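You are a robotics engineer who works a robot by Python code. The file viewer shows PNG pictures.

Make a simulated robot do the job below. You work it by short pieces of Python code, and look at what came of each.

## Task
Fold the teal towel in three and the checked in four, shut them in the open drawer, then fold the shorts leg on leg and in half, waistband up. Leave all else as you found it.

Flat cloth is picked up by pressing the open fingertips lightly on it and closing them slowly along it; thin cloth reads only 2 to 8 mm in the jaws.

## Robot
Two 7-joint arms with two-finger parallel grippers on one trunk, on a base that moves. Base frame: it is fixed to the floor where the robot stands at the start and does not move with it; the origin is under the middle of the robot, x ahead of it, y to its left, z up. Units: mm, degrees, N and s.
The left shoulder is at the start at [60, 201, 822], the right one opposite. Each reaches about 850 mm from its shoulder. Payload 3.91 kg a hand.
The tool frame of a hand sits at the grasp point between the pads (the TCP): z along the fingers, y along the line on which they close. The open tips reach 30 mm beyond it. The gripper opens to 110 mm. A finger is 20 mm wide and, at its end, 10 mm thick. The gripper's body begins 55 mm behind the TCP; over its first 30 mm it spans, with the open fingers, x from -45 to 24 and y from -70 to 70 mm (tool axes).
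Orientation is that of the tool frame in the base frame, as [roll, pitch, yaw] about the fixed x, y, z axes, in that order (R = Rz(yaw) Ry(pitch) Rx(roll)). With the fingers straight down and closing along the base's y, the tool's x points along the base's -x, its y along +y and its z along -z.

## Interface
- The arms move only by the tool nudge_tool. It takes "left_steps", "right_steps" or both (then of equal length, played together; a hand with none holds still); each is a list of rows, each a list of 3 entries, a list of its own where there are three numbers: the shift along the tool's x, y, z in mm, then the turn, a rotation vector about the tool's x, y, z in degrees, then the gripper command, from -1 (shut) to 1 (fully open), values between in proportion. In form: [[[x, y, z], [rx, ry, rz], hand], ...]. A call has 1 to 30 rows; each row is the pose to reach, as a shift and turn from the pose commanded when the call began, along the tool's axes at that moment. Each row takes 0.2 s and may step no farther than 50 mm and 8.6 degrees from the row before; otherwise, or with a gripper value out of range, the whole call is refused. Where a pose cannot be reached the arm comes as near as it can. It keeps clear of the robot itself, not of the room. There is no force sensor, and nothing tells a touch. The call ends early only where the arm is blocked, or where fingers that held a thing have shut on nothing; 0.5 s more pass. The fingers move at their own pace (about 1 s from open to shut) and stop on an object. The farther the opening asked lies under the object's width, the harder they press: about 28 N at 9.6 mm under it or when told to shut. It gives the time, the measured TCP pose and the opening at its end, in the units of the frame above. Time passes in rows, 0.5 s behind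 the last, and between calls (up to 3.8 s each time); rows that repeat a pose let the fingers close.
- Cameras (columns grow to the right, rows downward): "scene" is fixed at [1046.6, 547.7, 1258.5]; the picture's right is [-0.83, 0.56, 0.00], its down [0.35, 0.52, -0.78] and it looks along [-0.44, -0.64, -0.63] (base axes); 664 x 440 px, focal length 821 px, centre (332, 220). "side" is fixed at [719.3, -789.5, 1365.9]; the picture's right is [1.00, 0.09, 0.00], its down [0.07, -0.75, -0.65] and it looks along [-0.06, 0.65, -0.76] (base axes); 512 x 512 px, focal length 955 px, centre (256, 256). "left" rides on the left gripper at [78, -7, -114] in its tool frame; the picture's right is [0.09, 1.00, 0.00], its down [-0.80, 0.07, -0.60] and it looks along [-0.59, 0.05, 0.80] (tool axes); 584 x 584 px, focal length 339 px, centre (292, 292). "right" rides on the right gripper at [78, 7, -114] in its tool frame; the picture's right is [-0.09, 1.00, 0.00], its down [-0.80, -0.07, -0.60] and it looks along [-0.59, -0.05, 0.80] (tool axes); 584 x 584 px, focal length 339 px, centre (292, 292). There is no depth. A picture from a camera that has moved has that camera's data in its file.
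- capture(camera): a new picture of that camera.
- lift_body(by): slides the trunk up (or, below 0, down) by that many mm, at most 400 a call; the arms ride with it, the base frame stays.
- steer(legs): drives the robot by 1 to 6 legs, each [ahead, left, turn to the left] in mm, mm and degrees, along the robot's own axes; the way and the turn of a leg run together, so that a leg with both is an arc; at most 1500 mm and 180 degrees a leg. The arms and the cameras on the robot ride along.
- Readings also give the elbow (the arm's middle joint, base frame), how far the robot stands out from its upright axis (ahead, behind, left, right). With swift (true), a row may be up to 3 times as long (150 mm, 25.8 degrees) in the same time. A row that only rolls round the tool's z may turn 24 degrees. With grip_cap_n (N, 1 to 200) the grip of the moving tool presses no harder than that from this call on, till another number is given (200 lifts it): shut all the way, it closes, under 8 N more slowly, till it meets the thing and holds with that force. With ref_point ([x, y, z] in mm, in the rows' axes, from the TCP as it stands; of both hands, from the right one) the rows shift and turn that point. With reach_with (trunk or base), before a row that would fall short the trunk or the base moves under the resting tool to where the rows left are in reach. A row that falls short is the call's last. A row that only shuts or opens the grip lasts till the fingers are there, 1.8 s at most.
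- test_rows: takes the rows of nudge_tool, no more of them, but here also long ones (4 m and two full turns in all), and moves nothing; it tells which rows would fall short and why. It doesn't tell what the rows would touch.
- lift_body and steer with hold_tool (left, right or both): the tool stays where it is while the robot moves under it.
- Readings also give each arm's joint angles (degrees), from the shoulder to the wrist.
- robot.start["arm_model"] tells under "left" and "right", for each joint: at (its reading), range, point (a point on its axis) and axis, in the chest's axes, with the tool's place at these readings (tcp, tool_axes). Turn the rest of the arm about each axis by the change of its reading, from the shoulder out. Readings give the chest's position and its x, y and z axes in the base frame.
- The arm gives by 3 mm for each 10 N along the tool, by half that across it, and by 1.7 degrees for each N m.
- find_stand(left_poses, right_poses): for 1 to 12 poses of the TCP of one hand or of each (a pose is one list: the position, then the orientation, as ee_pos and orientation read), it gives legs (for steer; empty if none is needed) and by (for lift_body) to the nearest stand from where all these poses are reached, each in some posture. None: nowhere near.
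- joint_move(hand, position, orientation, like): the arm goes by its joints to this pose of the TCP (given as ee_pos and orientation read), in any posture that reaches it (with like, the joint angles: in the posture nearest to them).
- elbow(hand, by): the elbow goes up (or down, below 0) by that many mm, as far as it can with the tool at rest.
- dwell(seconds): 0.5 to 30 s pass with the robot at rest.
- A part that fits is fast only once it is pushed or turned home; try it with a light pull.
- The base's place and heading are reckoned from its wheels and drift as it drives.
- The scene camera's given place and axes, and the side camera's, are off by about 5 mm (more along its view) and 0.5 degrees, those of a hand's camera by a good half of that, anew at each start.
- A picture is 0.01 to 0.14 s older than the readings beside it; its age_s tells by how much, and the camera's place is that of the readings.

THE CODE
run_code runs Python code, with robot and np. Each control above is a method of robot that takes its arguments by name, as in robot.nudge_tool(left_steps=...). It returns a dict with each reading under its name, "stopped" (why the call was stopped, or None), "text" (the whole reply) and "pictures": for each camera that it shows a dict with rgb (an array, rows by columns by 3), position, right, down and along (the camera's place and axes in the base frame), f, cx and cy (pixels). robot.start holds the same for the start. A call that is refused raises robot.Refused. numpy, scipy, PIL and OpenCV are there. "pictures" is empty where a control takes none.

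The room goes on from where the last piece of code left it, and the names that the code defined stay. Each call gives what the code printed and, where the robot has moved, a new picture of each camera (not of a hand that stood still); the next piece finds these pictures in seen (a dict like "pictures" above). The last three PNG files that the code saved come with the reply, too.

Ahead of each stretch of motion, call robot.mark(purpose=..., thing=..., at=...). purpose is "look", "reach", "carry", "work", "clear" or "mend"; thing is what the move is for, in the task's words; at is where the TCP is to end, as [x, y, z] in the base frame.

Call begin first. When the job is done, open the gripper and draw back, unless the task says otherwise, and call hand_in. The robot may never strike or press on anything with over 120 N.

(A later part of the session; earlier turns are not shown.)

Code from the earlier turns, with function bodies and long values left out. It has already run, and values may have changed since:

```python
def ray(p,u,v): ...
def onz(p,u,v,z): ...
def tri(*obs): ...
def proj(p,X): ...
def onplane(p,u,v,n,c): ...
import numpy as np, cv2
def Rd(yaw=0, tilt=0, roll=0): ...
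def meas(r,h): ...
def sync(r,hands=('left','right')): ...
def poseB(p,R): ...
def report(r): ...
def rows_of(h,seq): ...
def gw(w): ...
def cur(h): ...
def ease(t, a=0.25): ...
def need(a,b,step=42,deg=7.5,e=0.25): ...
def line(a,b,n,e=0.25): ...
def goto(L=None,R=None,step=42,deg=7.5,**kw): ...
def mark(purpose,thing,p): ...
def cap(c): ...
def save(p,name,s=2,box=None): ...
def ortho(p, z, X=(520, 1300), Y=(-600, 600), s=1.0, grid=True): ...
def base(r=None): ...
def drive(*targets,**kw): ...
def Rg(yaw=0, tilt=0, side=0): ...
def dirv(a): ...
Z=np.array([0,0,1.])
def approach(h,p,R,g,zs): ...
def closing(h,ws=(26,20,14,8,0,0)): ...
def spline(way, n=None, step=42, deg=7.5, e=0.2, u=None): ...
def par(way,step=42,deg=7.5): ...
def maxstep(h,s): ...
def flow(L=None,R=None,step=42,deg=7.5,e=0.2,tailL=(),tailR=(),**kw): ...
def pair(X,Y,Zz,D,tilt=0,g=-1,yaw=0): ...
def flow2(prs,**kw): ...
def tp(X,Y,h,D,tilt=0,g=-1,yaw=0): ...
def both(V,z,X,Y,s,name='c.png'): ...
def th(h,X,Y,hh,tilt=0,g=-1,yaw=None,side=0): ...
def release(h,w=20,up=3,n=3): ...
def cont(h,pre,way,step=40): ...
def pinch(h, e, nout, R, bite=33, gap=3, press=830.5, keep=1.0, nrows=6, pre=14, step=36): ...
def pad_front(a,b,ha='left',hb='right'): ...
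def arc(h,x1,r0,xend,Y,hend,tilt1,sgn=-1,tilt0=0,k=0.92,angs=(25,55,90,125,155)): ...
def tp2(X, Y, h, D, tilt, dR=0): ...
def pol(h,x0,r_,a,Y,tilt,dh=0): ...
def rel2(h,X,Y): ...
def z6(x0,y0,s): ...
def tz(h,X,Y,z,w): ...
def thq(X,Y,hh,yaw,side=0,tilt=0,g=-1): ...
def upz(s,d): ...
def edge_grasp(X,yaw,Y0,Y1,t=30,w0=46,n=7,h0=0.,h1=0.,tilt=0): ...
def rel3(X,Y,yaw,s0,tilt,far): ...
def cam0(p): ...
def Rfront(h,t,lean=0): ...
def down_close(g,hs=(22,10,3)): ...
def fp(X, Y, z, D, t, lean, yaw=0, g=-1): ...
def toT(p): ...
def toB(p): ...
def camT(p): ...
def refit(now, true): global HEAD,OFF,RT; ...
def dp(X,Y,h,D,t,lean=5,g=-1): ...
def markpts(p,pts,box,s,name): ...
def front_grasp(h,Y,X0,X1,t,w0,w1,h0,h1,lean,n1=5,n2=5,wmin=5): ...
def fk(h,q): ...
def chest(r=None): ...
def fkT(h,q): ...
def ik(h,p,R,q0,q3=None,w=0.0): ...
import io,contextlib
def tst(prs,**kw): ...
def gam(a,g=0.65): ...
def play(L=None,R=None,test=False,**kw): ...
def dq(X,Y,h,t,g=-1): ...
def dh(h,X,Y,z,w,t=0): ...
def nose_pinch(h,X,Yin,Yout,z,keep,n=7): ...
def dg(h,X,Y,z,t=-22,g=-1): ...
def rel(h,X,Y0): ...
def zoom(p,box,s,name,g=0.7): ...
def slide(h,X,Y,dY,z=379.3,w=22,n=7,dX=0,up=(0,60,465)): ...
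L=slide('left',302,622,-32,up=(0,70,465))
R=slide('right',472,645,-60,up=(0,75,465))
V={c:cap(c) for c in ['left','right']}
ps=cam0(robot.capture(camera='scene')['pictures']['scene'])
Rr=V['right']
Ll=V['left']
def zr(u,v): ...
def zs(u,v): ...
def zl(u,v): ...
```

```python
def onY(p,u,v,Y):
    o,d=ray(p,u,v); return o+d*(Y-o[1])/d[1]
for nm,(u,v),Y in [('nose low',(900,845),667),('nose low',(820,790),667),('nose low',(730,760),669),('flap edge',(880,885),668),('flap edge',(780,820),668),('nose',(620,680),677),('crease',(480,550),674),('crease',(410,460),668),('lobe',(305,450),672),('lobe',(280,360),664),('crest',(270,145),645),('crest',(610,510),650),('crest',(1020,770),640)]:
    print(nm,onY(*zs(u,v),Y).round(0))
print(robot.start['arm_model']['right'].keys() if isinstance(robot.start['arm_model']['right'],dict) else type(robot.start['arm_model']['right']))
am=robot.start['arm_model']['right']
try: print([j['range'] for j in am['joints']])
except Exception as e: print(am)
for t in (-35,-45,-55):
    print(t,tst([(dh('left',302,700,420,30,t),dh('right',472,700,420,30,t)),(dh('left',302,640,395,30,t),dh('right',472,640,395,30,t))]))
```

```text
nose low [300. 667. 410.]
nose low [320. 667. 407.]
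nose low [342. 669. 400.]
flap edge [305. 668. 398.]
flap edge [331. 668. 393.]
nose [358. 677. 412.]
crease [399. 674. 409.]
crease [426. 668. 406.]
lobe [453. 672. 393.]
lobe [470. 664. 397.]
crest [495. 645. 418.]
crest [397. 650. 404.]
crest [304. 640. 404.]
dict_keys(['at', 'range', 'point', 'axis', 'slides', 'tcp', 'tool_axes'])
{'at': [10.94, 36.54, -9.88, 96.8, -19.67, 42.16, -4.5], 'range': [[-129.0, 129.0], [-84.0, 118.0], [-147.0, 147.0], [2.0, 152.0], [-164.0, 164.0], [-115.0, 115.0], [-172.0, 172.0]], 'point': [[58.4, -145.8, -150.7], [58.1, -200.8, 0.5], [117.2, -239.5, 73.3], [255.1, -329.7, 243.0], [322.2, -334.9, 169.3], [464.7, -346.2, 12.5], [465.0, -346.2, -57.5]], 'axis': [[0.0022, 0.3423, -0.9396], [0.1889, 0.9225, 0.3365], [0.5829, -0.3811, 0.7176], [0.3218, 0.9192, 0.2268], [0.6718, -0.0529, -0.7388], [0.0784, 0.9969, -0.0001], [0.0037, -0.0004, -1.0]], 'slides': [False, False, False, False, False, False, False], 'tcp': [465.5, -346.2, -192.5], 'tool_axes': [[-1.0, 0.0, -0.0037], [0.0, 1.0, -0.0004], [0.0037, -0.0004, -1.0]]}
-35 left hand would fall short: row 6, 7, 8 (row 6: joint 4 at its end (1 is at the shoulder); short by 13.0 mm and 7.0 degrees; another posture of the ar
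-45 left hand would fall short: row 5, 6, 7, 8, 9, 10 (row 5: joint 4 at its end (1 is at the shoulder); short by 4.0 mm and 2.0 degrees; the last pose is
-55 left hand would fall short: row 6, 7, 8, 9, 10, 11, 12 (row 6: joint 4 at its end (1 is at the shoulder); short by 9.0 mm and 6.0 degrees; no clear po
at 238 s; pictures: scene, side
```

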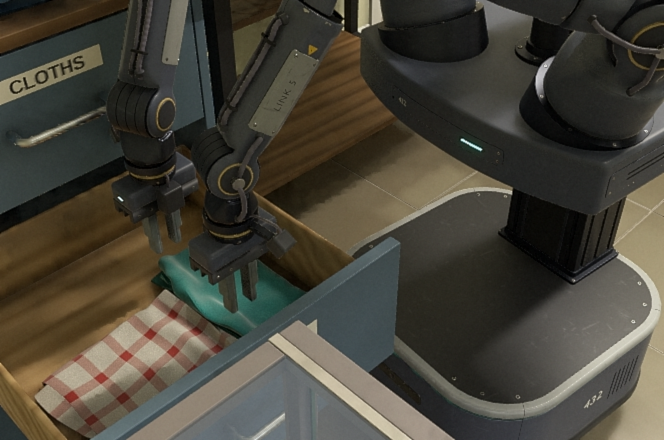

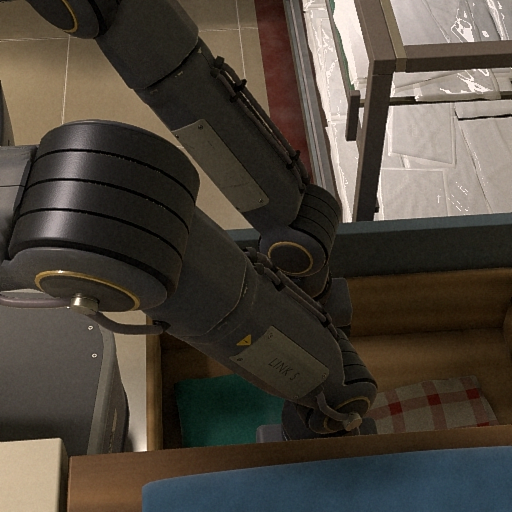

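```python
L=[dh('left',302,690,438,34,-25)]; R=[dh('right',474,690,432,34,-45)]
print(tst([(L[0],R[0]),(dh('left',302,650,392,34,-25),dh('right',474,640,395,34,-45))]))
with contextlib.redirect_stdout(io.StringIO()): t=flow(L,R,test=True)
print(t['text'][:200])
```

```text
right hand would fall short: row 7, 8, 9, 10 (row 7: joint 4 at its end (1 is at the shoulder); short by 11.0 mm and 7.0 degrees; the last pose is in 
right hand would fall short: row 7, 8 (row 7: joint 4 at its end (1 is at the shoulder); short by 11.0 mm and 6.0 degrees; no clear posture reaches the last pose from here; it does with the base 100.0
at 238 s; pictures: scene, side
```

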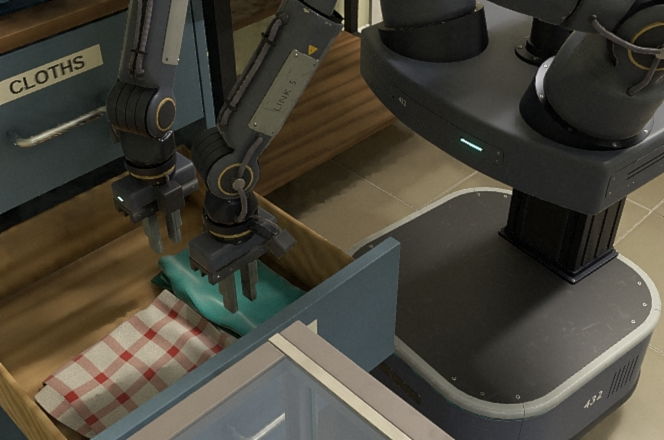

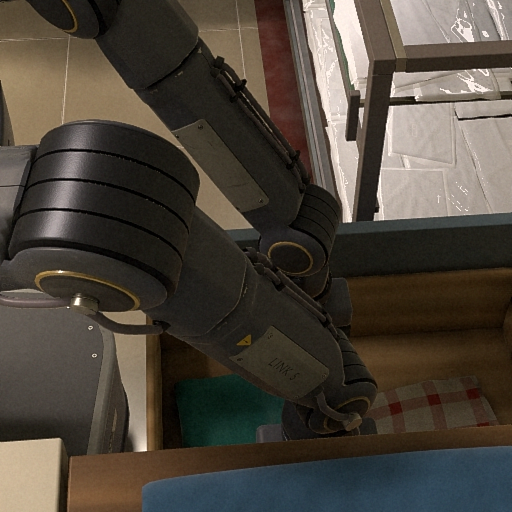

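```python
L=[dh('left',302,668,440,40,-27)]; R=[dh('right',474,664,440,40,-30)]
print(tst([(L[0],R[0]),(dh('left',302,650,392,34,-27),dh('right',474,640,400,34,-30))]))
V0=V
mark('mend','teal towel',L[0][0])
r=flow(L,R)
V={c:cap(c) for c in ['left','right']}
zoom(V['right'],(130,40,530,360),3,'b.png',0.6)
zoom(V['left'],(60,40,460,360),3,'c.png',0.6)
```

```text
every row is in reach
rows 6
t 239.9 stopped: None
  left T [301.  682.8 465.9] cmd-meas [ 1.  -1.1  0.8] ang 0.4 w 38.5 q [-23.5, 102.4, -27.3, 32.8, 23.1, 78.0, -67.5] elb [185. 549. 836.]
  right T [473.3 680.6 465.6] cmd-meas [ 0.7 -1.6  0.4] ang 0.2 w 41.1 q [9.4, 89.2, 5.0, 41.9, -30.3, 80.2, -86.0] elb [495. 542. 844.]
  chest [194. 186. 858.] base [214.1, -187.1, 3.6]
at 240 s; pictures: scene, right, left, side, b.png, c.png
```

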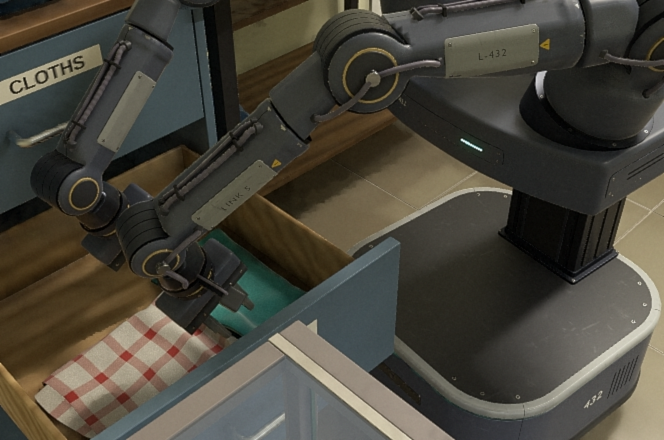

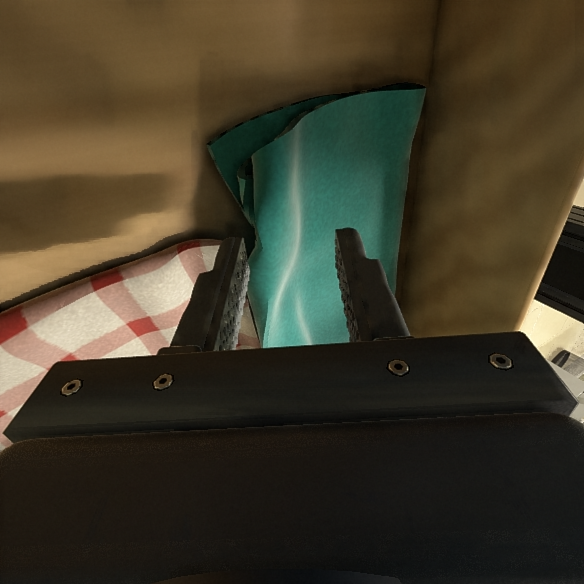

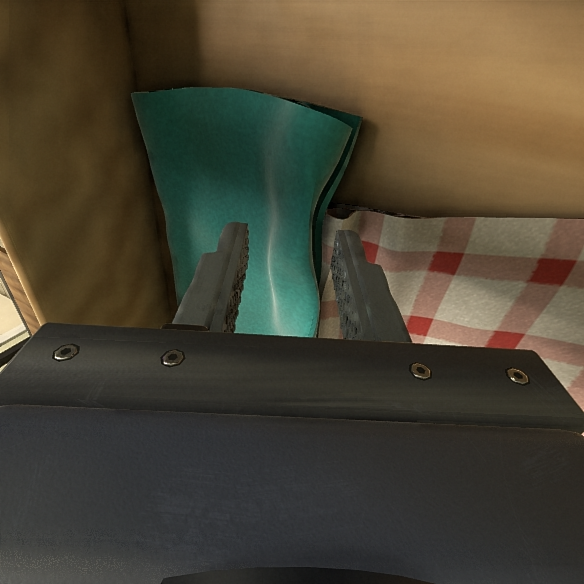

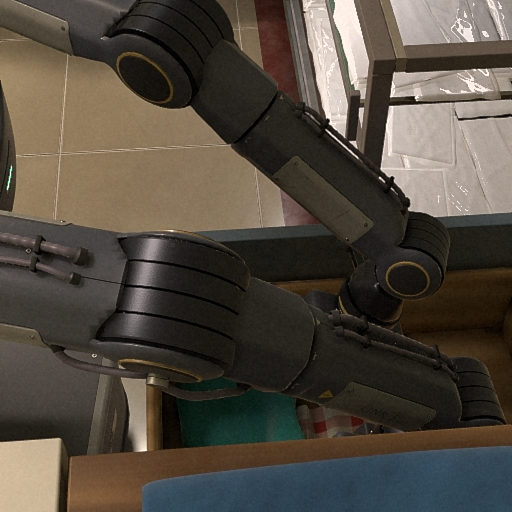

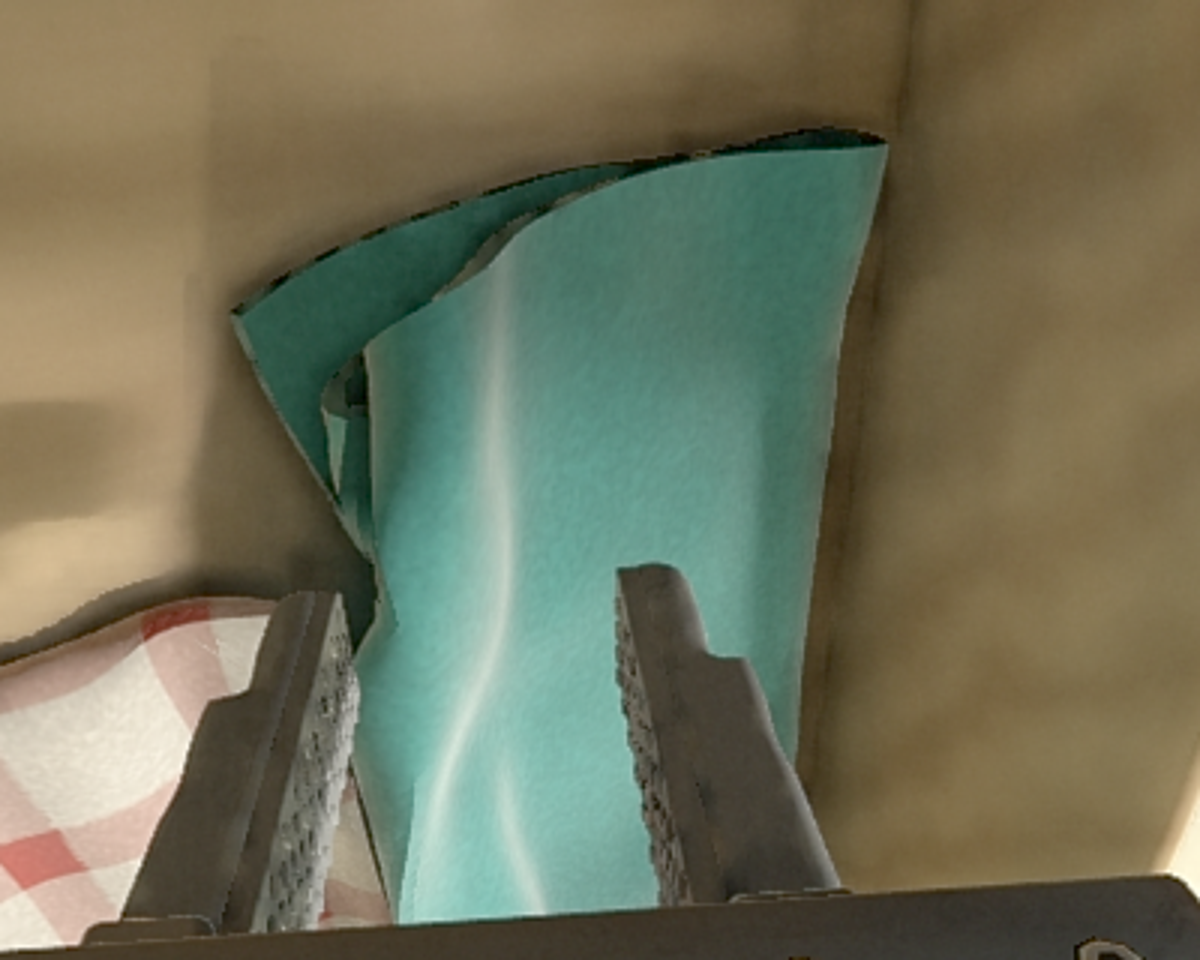

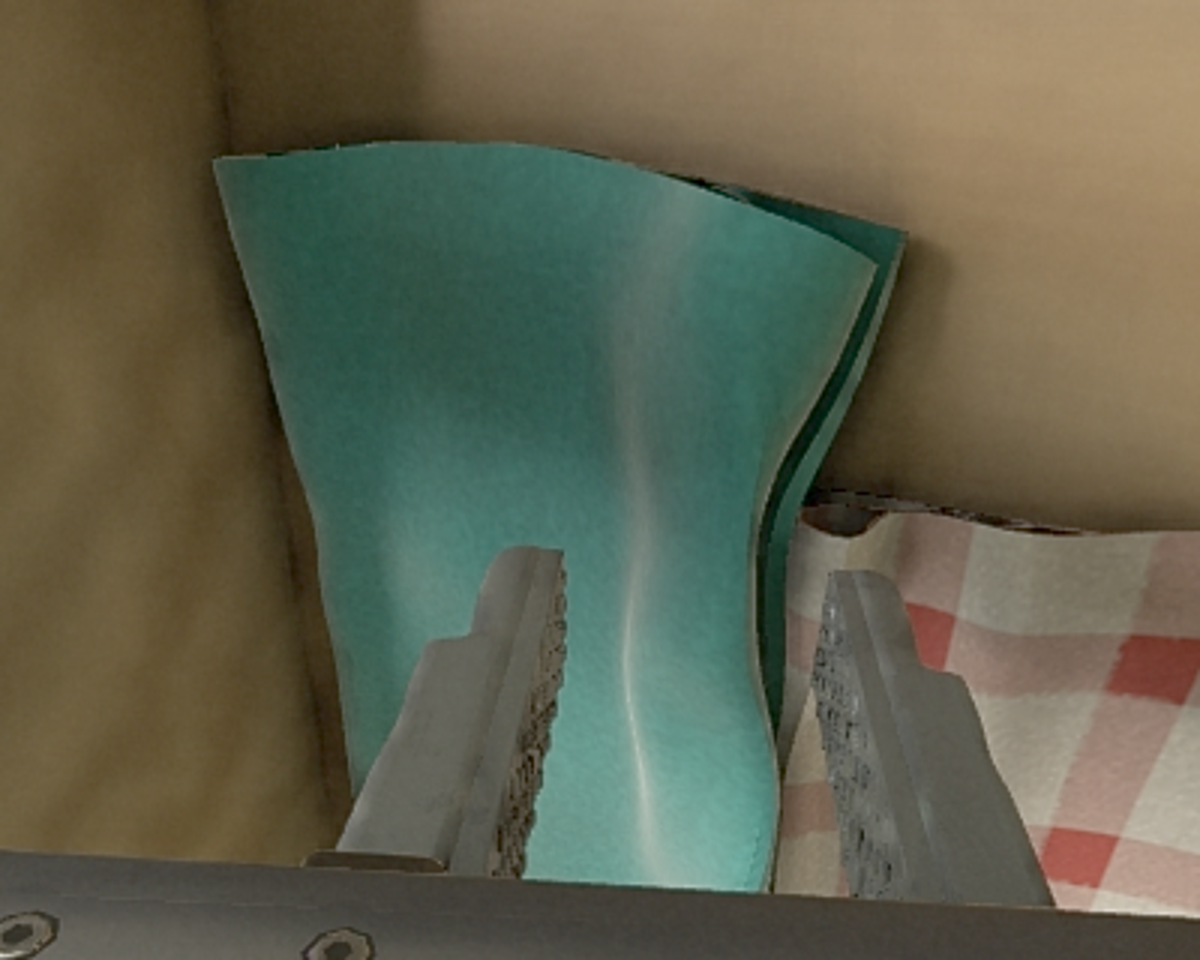

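```python
def r1(u,v): return (V['right'],130+u/3,40+v/3)
def l1(u,v): return (V['left'],60+u/3,40+v/3)
print('L flap corner',tri(zl(270,120),l1(906,233)))
print('L nose corner',tri(zl(268,150),l1(878,265)))
print('L loop corner',tri((V0['left'],54,96),l1(215,160)))
print('chk low',tri(zl(207,432),l1(800,520)))
print('chk step',tri(zl(280,437),l1(862,535)))
print('chk step top',tri(zl(287,407),l1(890,512)))
print('R flap',tri(zr(170,305),r1(232,314)))
print('R nose',tri(zr(300,355),r1(365,348)))
print('R small',tri(zr(252,470),r1(325,412)))
print('R loop',tri((V0['right'],521,81),r1(887,145)))
# curves: intersect rays of the new view with the near-vertical sight surfaces of the old one
def curve(p0,pts0,p1,pts1):
    from scipy.interpolate import interp1d
    P0=np.array(pts0,float); t=np.linspace(0,len(P0)-1,200); Q=interp1d(np.arange(len(P0)),P0,axis=0)(t)
    for q in pts1:
        best=min((tri((p0,*a),(p1,*q)) for a in Q),key=lambda x:x[1][0]); print('  ',best[0].round(0),best[1])
print('left nose'); curve(V0['left'],[zl(*a)[1:] for a in [(268,150),(240,240),(205,360),(195,450),(192,580),(215,680),(220,780),(205,900)]],V['left'],[l1(*a)[1:] for a in [(830,370),(780,460),(755,550),(758,660),(778,750),(775,850)]])
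print('left flap'); curve(V0['left'],[zl(*a)[1:] for a in [(270,120),(255,240),(222,370),(202,460),(200,580),(215,680)]],V['left'],[l1(*a)[1:] for a in [(860,380),(810,490),(788,570),(785,680)]])
print('right nose'); curve(V0['right'],[zr(*a)[1:] for a in [(300,355),(295,470),(265,590),(250,700),(245,800),(212,870),(215,950)]],V['right'],[r1(*a)[1:] for a in [(370,450),(375,560),(378,610),(358,660),(358,770)]])
zoom(V['right'],(195,120,315,280),7,'b.png',0.5)
```

```text
L flap corner (array([252.5, 671.8, 370.8]), [0.2, 0.2])
L nose corner (array([256. , 671.2, 382.5]), [0.2, 0.2])
L loop corner (array([259.2, 522.7, 389.7]), [0.3, 0.3])
chk low (array([304.3, 665.5, 385. ]), [0.2, 0.2])
chk step (array([303. , 679.3, 387.3]), [0.4, 0.4])
chk step top (array([301.1, 681.2, 376.5]), [0.1, 0.1])
R flap (array([509. , 675. , 369.2]), [0.1, 0.1])
R nose (array([504.7, 658.7, 391.2]), [1.3, 1.3])
R small (array([491.9, 665.9, 384.2]), [0.1, 0.1])
R loop (array([518.6, 527.7, 386.8]), [0.6, 0.6])
left nose
   [274. 667. 386.] [0.0, 0.0]
   [289. 663. 396.] [0.1, 0.1]
   [305. 663. 402.] [0.0, 0.0]
   [331. 665. 397.] [0.1, 0.1]
   [354. 672. 393.] [0.1, 0.1]
   [381. 676. 395.] [0.1, 0.1]
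left flap
   [277. 670. 377.] [0.1, 0.1]
   [297. 667. 385.] [0.1, 0.1]
   [314. 665. 387.] [0.1, 0.1]
   [341. 668. 386.] [0.1, 0.1]
right nose
   [487. 663. 396.] [0.1, 0.1]
   [469. 668. 403.] [0.1, 0.1]
   [460. 670. 404.] [0.1, 0.1]
   [448. 674. 400.] [0.0, 0.0]
   [430. 679. 403.] [3.9, 3.9]
at 240 s; pictures: b.png
```

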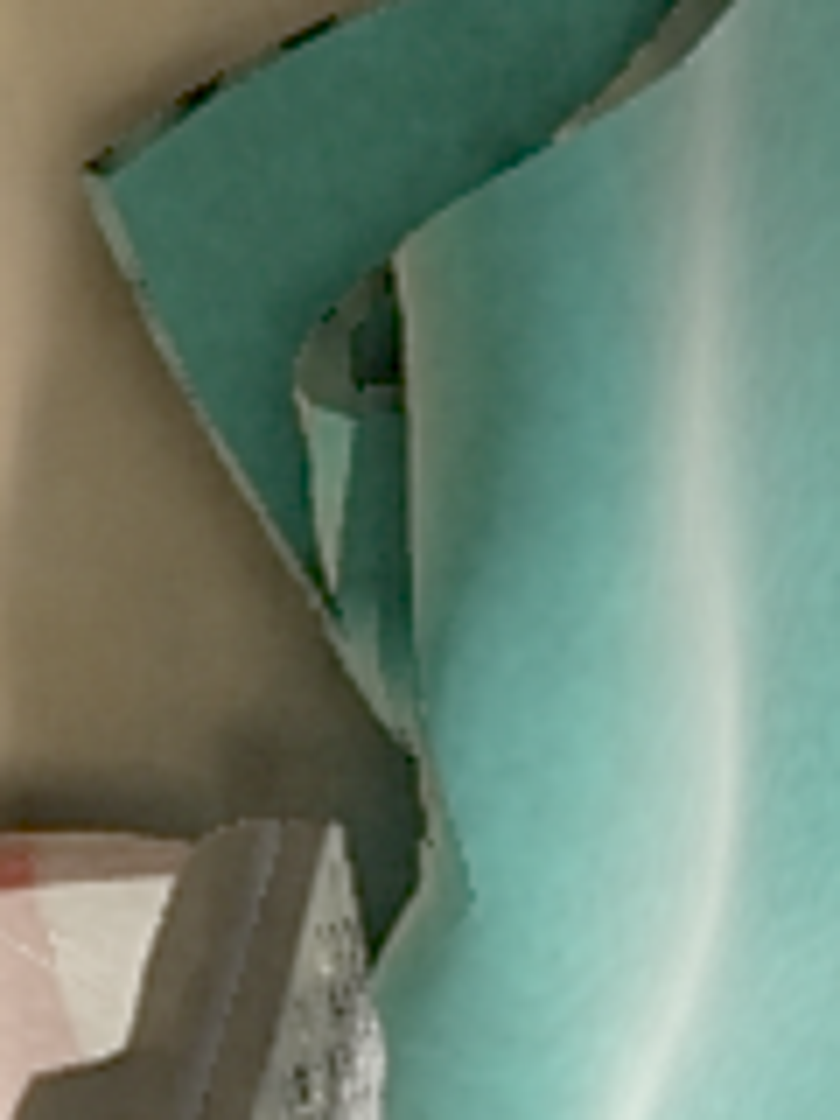

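```python
zoom(V['right'],(270,70,435,140),8,'b.png',0.5)
zoom(V0['right'],(330,60,530,130),6.5,'a.png',0.5)
zoom(V['left'],(125,70,370,140),5.5,'c.png',0.5)
print(onz(*r1(700,155),376),onz(*r1(620,182),376),onz(*r1(440,295),380), onz(*zr(810,150),376))
```

```text
[521.2 571.  376. ] [519.1 591.6 376. ] [506.6 637.2 380. ] [519.9 596.4 376. ]
at 240 s; pictures: b.png, a.png, c.png
```

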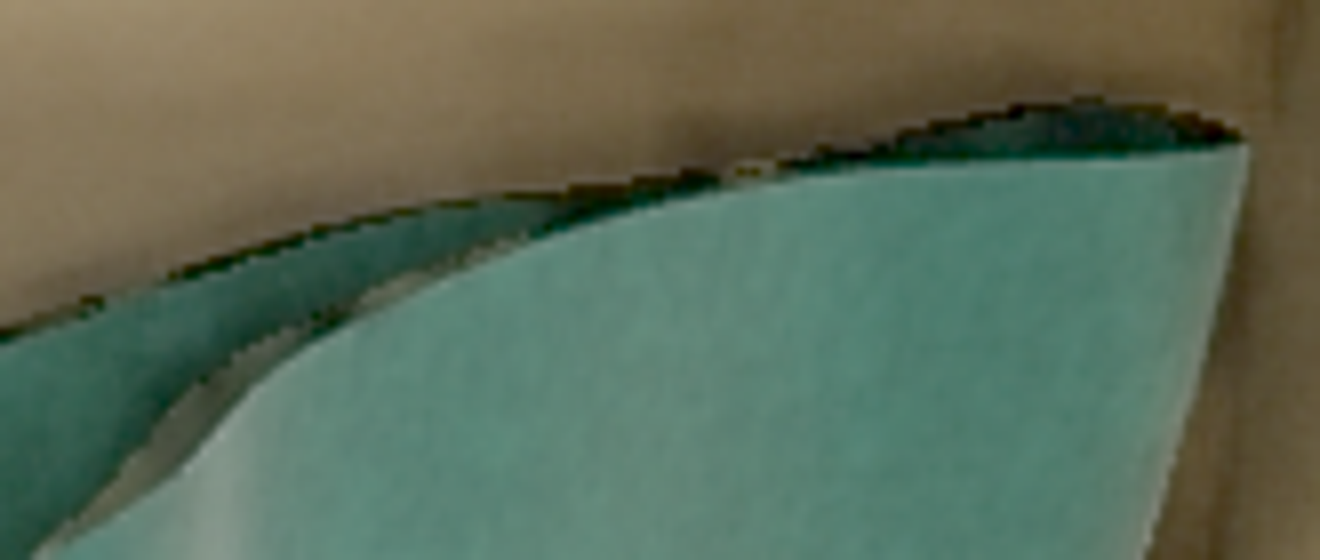

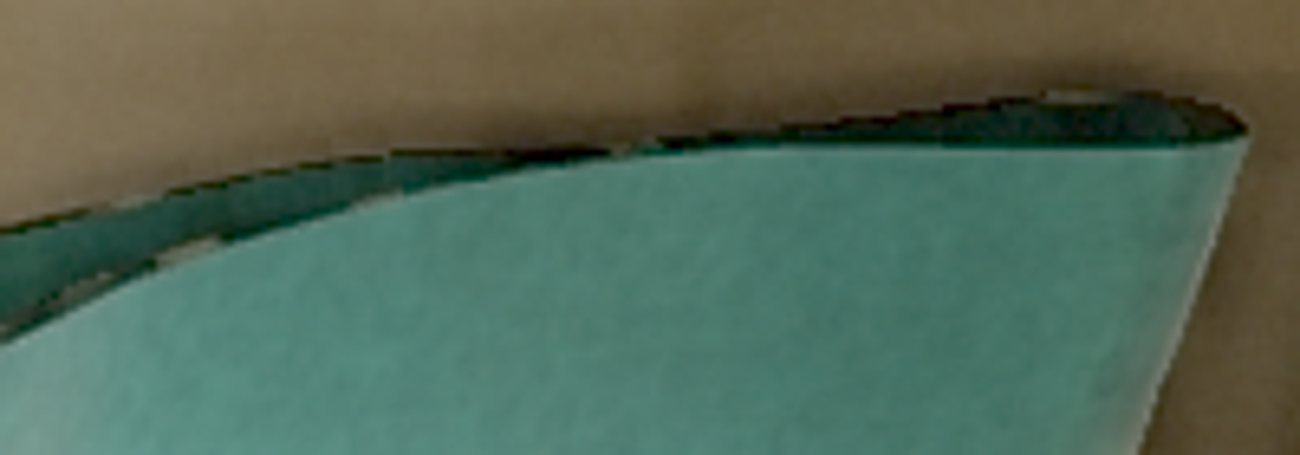

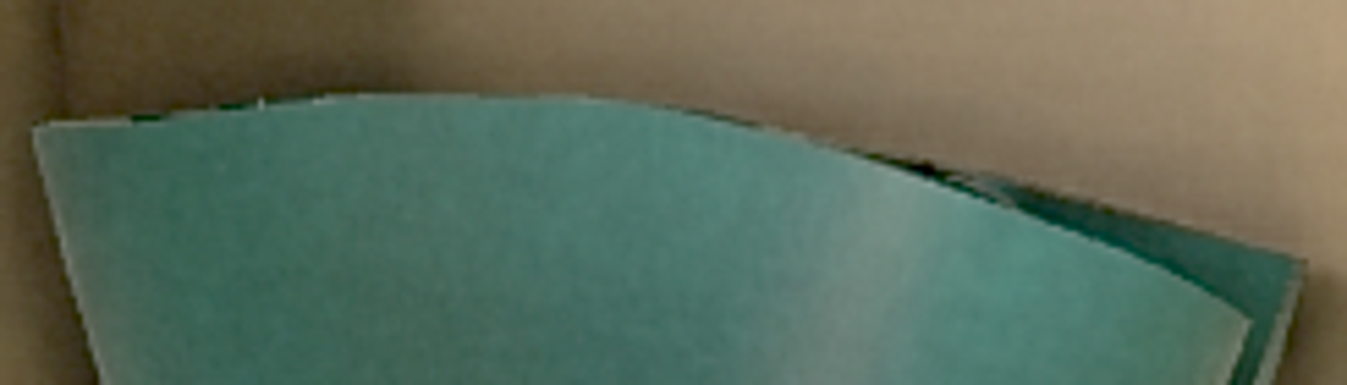

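```python
def npinch(h,X,lo,fin,w0=46,t=-10,n=7):
    a=np.radians(-t); u=np.array([np.cos(a),-np.sin(a)])
    c0=np.array(lo)-u*w0/2; c1=np.array(fin,float)
    s=spline([cur(h),dh(h,X,c0[0]+5,c0[1]+20,w0,t-2),dh(h,X,c0[0],c0[1]+4,w0,t)],n=5)
    s+=[dh(h,X,*c0,w0,t),dh(h,X,c0[0],c0[1]-0.1,w0,t)]
    for i in range(1,n+1):
        f=i/n; c=c0+(c1-c0)*min(1,f*1.15); s.append(dh(h,X,c[0],c[1]+0.05*(i%2),w0*(1-f),t))
    s+=[(s[-1][0]+Z*0.2,s[-1][1],-1),(s[-1][0],s[-1][1],-1)]
    s+=spline([s[-1],dg(h,X,c1[0]-2,c1[1]+15,t),dg(h,X,c1[0]-12,c1[1]+40,t)],n=4)
    return s
L=npinch('left',301,(669,392),(642,388)); R=npinch('right',475,(673,393.5),(644,390.5))
print(play(L,R,test=True)['text'][:200])
mark('mend','teal towel',L[-1][0])
r=play(L,R)
V={c:cap(c) for c in ['left','right']}
zoom(V['right'],(130,40,530,360),3,'b.png',0.6)
zoom(V['left'],(60,40,460,360),3,'c.png',0.6)
```

```text
every row is in reach
every row is in reach
t 244.5 stopped: None
  left T [299.8 635.5 456.5] cmd-meas [ 1.2 -0.3  1. ] ang 0.2 w 9.9 q [-37.3, 91.2, -27.2, 68.4, 25.5, 43.4, -70.2] elb [227. 510. 918.]
  right T [474.2 637.6 459.7] cmd-meas [ 0.8 -0.4  0.3] ang 0.2 w 7.3 q [10.7, 72.3, 1.0, 80.1, -37.5, 40.4, -74.1] elb [530. 521. 931.]
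  chest [194. 185. 854.] base [214.1, -187.1, 3.6]
at 245 s; pictures: scene, right, left, side, b.png, c.png
```

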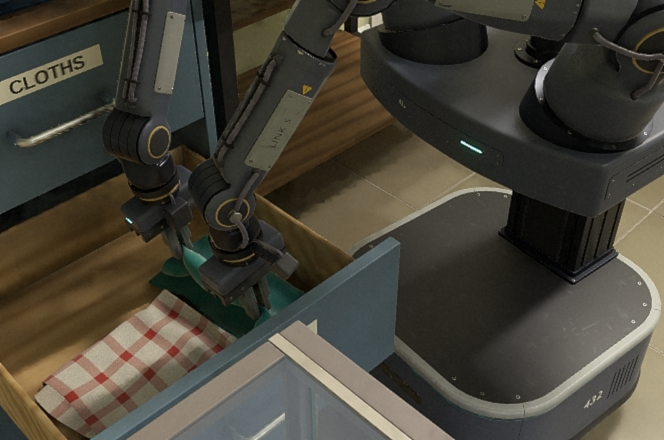

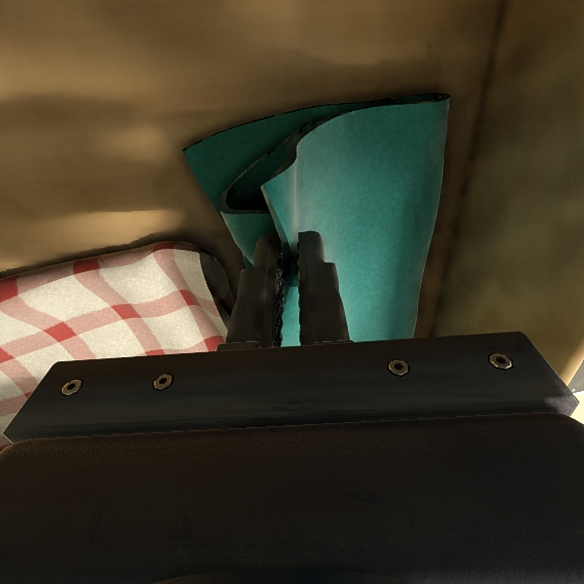

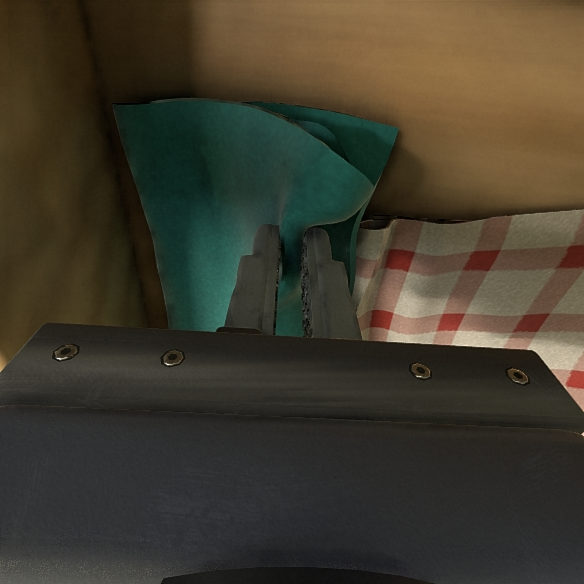

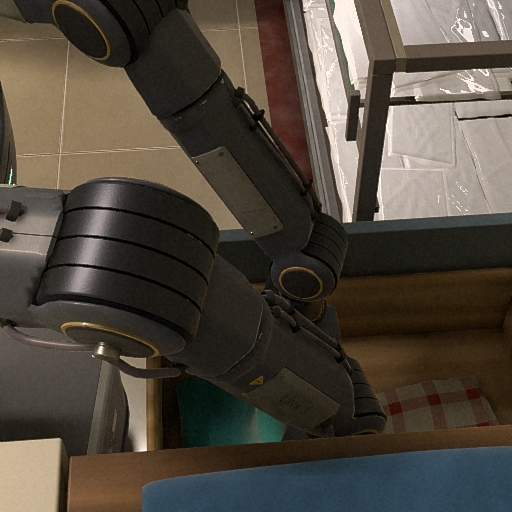

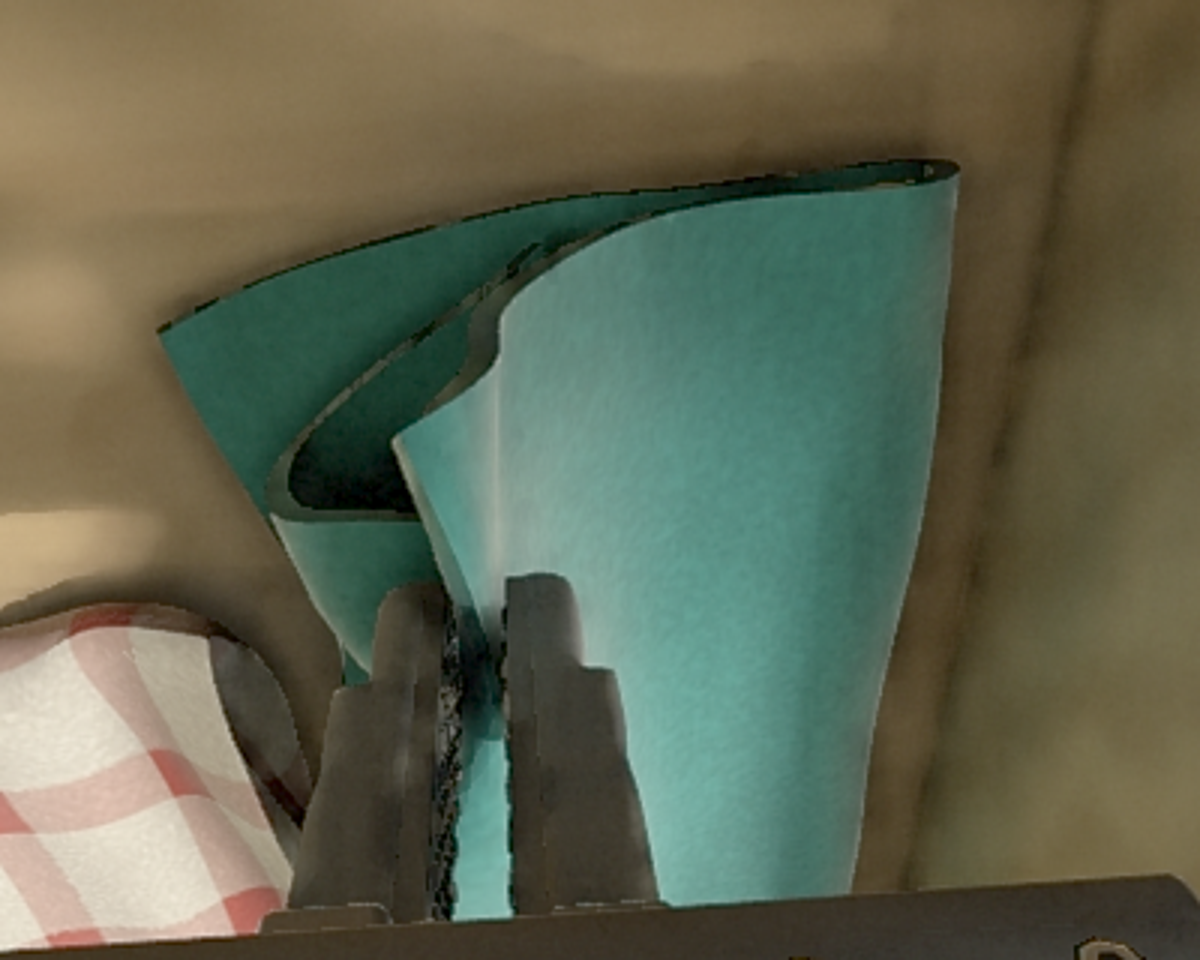

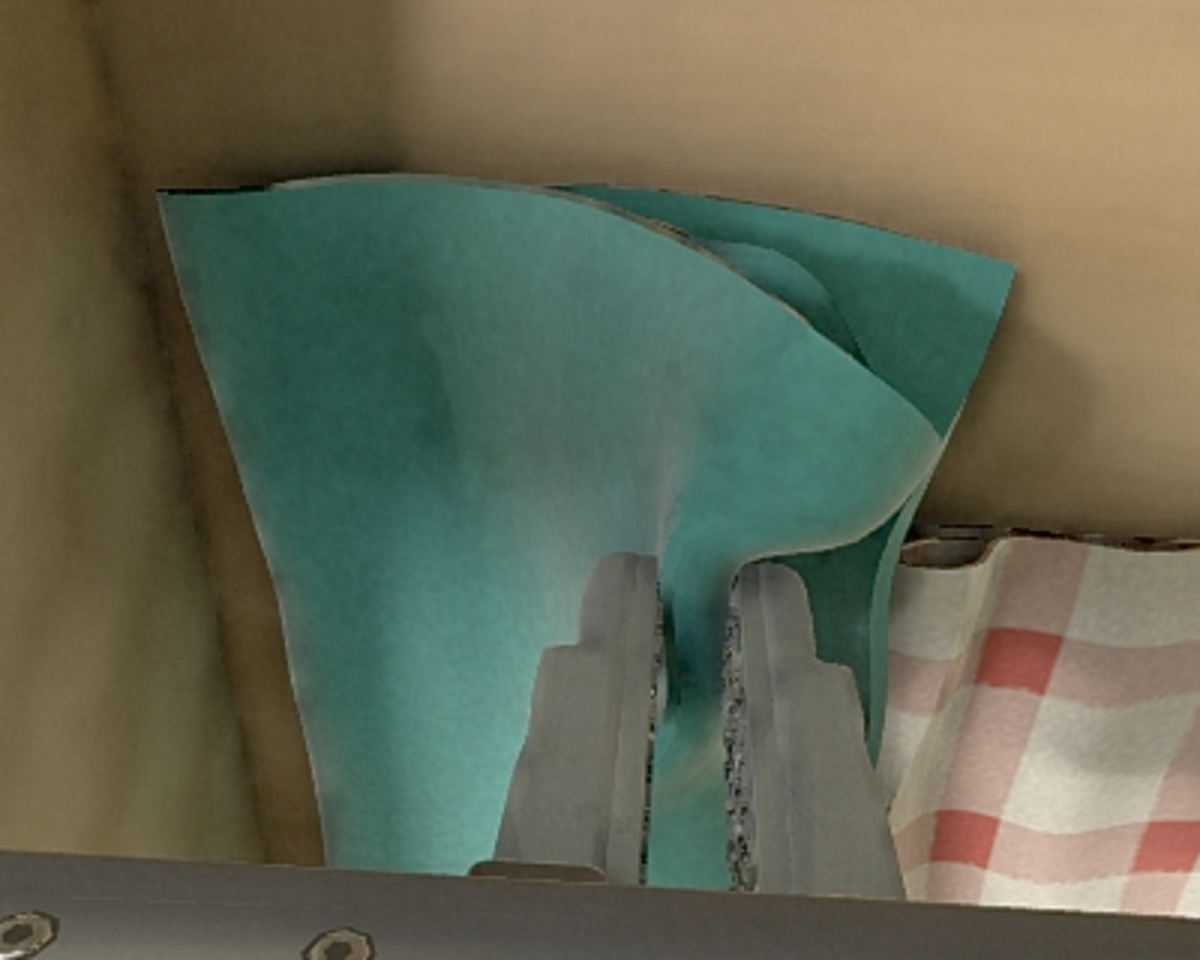

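```python
W=[(606,463,-8),(576,489,-4),(545,507,0)]
L=[dg('left',301,y,z,t) for y,z,t in W]; R=[dg('right',474,y+2,z+2,t) for y,z,t in W]
print(tst(list(zip(L,R))))
mark('mend','teal towel',L[-1][0])
r=flow(L,R,step=22)
V0=V; V={c:cap(c) for c in ['left','right']}
zoom(V['right'],(130,40,530,360),3,'b.png',0.6)
zoom(V['left'],(60,40,460,360),3,'c.png',0.6)
ps=cam0(robot.capture(camera='scene')['pictures']['scene']); zoom(ps,(60,170,350,400),4,'a.png')
```

```text
every row is in reach
rows 8
t 246.6 stopped: None
  left T [299.7 545.1 536. ] cmd-meas [ 1.3 -0.1  1. ] ang 0.1 w 8.1 q [-55.3, 76.2, -26.6, 98.9, 29.1, 24.4, -66.2] elb [ 248.  425. 1026.]
  right T [473.  547.2 539.1] cmd-meas [ 1.  -0.2 -0.1] ang 0.1 w 7.0 q [2.1, 52.7, -11.1, 114.0, -46.5, 15.3, -60.5] elb [ 512.  475. 1046.]
  chest [194. 185. 857.] base [214.1, -187.1, 3.6]
at 248 s; pictures: scene, right, left, side, b.png, c.png, a.png
```

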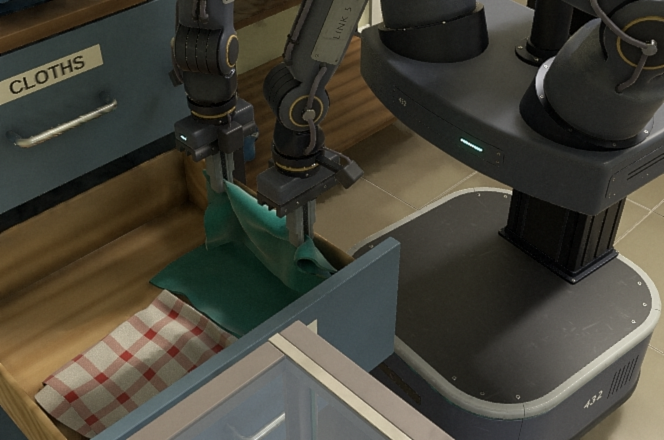

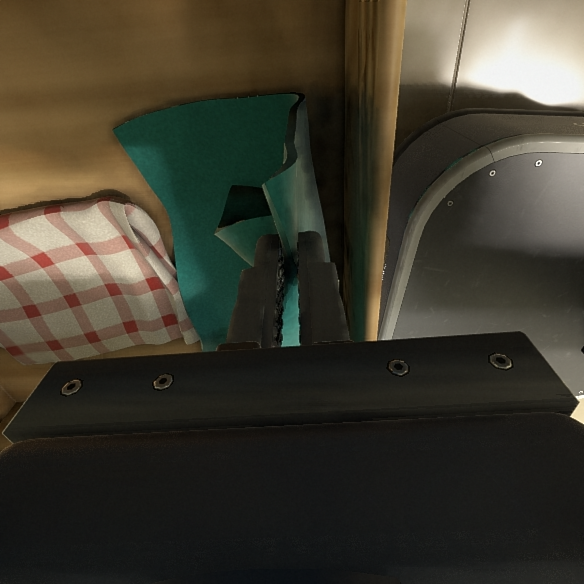

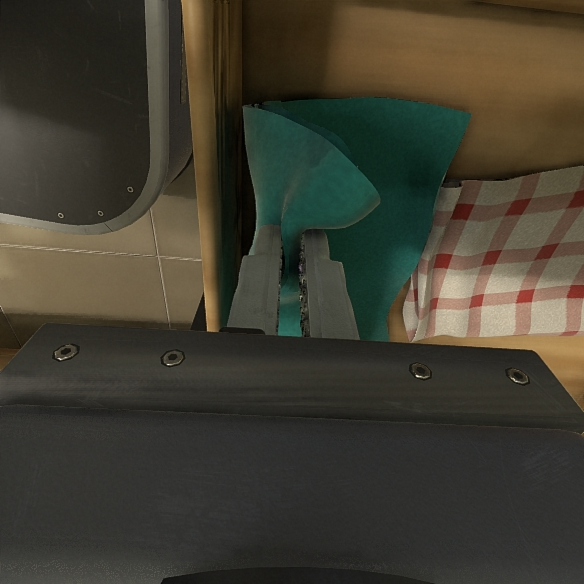

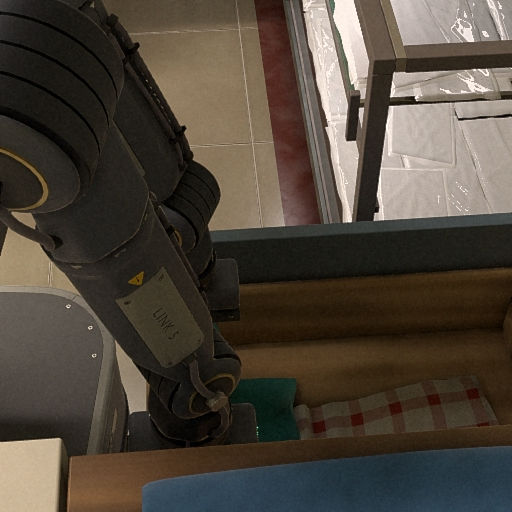

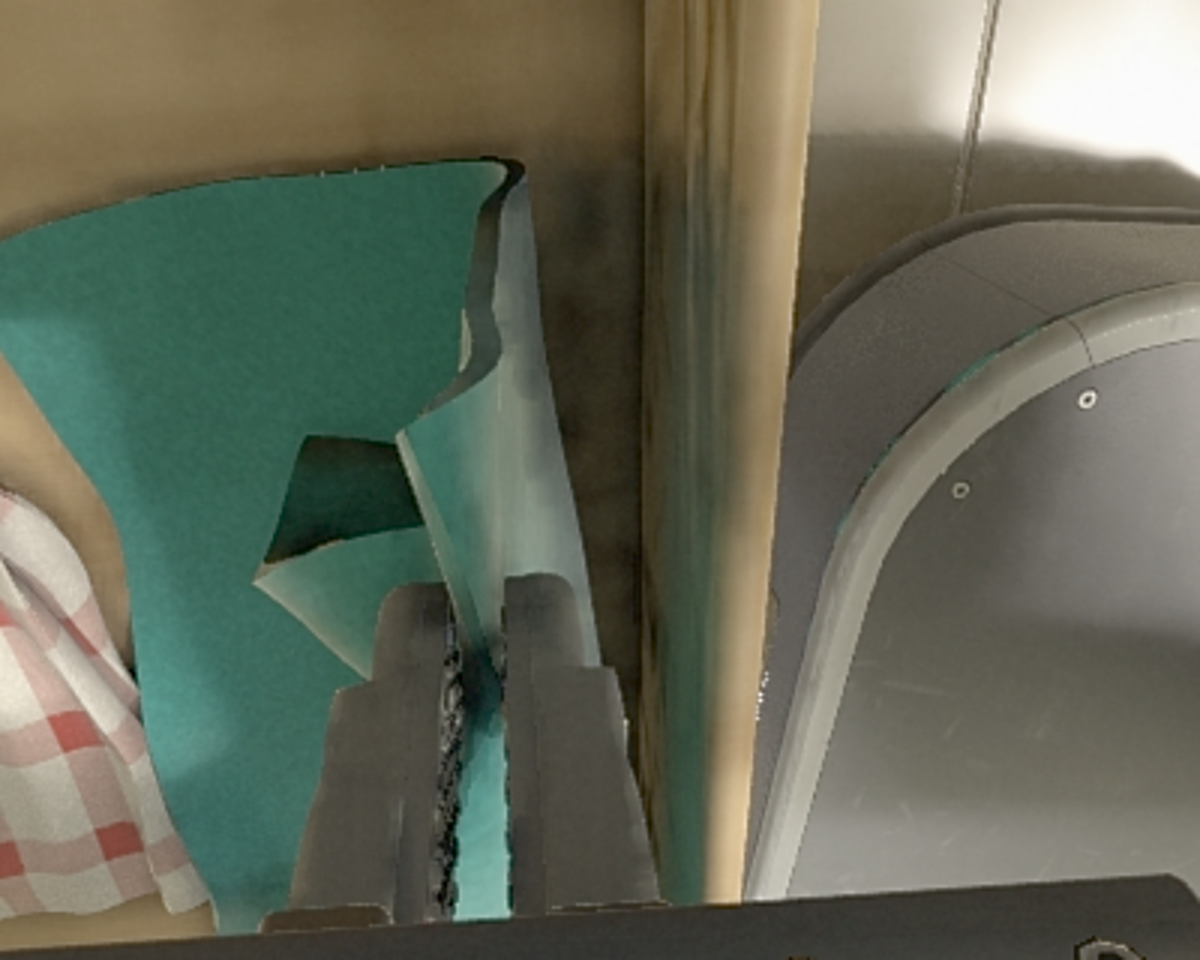

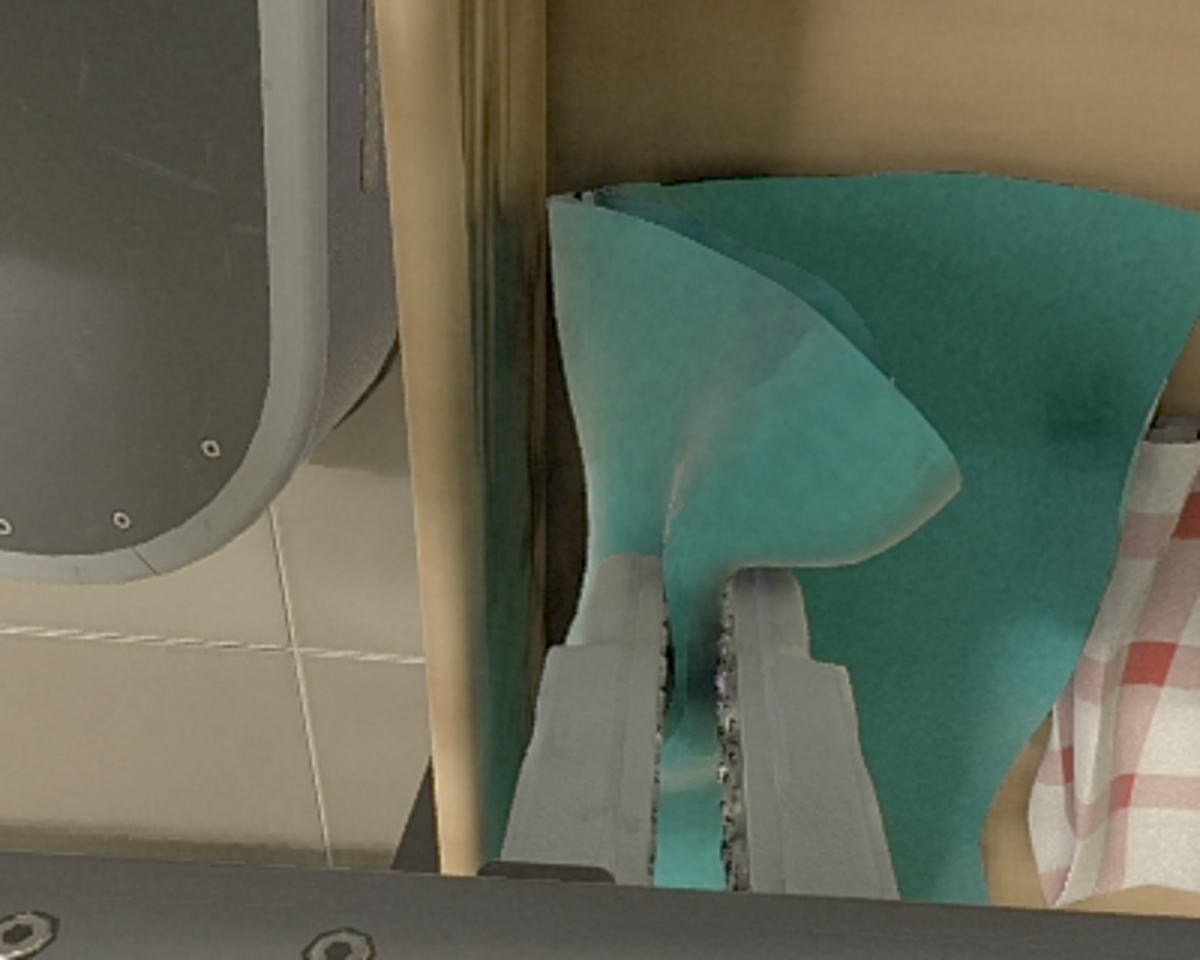

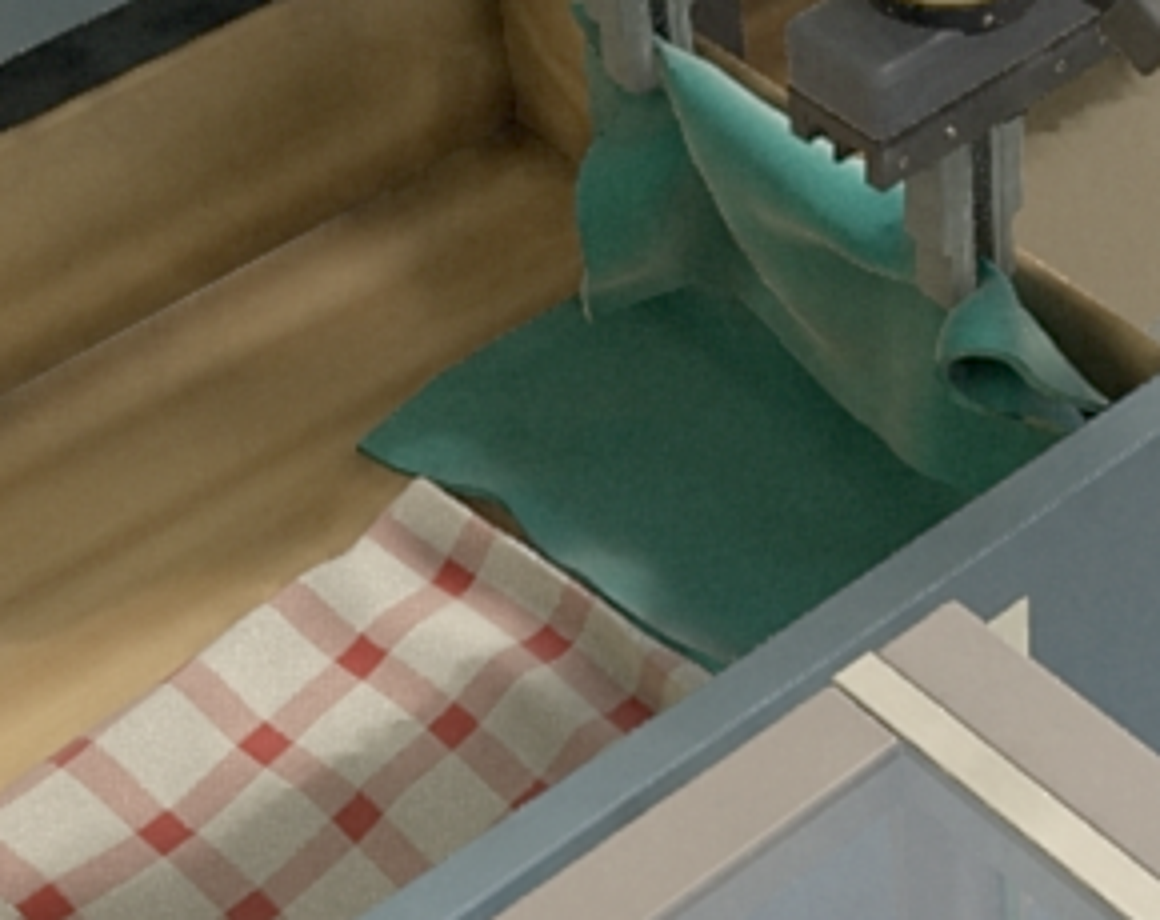

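```python
def s1(u,v): return (ps,60+u/4,170+v/4)
print('corner',tri(r1(305,435),s1(590,322)))
print('belly',tri(r1(254,582),s1(578,195)))
print('flap corner',tri((V['right'],113,129),s1(357,448)))
print('L nose',tri(l1(960,485),s1(945,370)))
print('R bend',onz(*r1(520,172),380),'L bend',onz(*l1(550,200),385),'L flap corner',onz(V['left'],471,113,372))
zoom(ps,(170,170,350,310),7,'a.png',0.6)
zoom(V['right'],(190,80,340,300),5,'b.png',0.5)
```

```text
corner (array([471.9, 591. , 410.9]), [0.4, 0.4])
belly (array([467. , 592.2, 478.4]), [0.4, 0.4])
flap corner (array([510.4, 679. , 375.3]), [0.7, 0.7])
L nose (array([274.2, 580.9, 507. ]), [0.0, 0.0])
R bend [518.4 534.7 380. ] L bend [260.7 507.4 385. ] L flap corner [252.  671.7 372. ]
at 248 s; pictures: a.png, b.png
```

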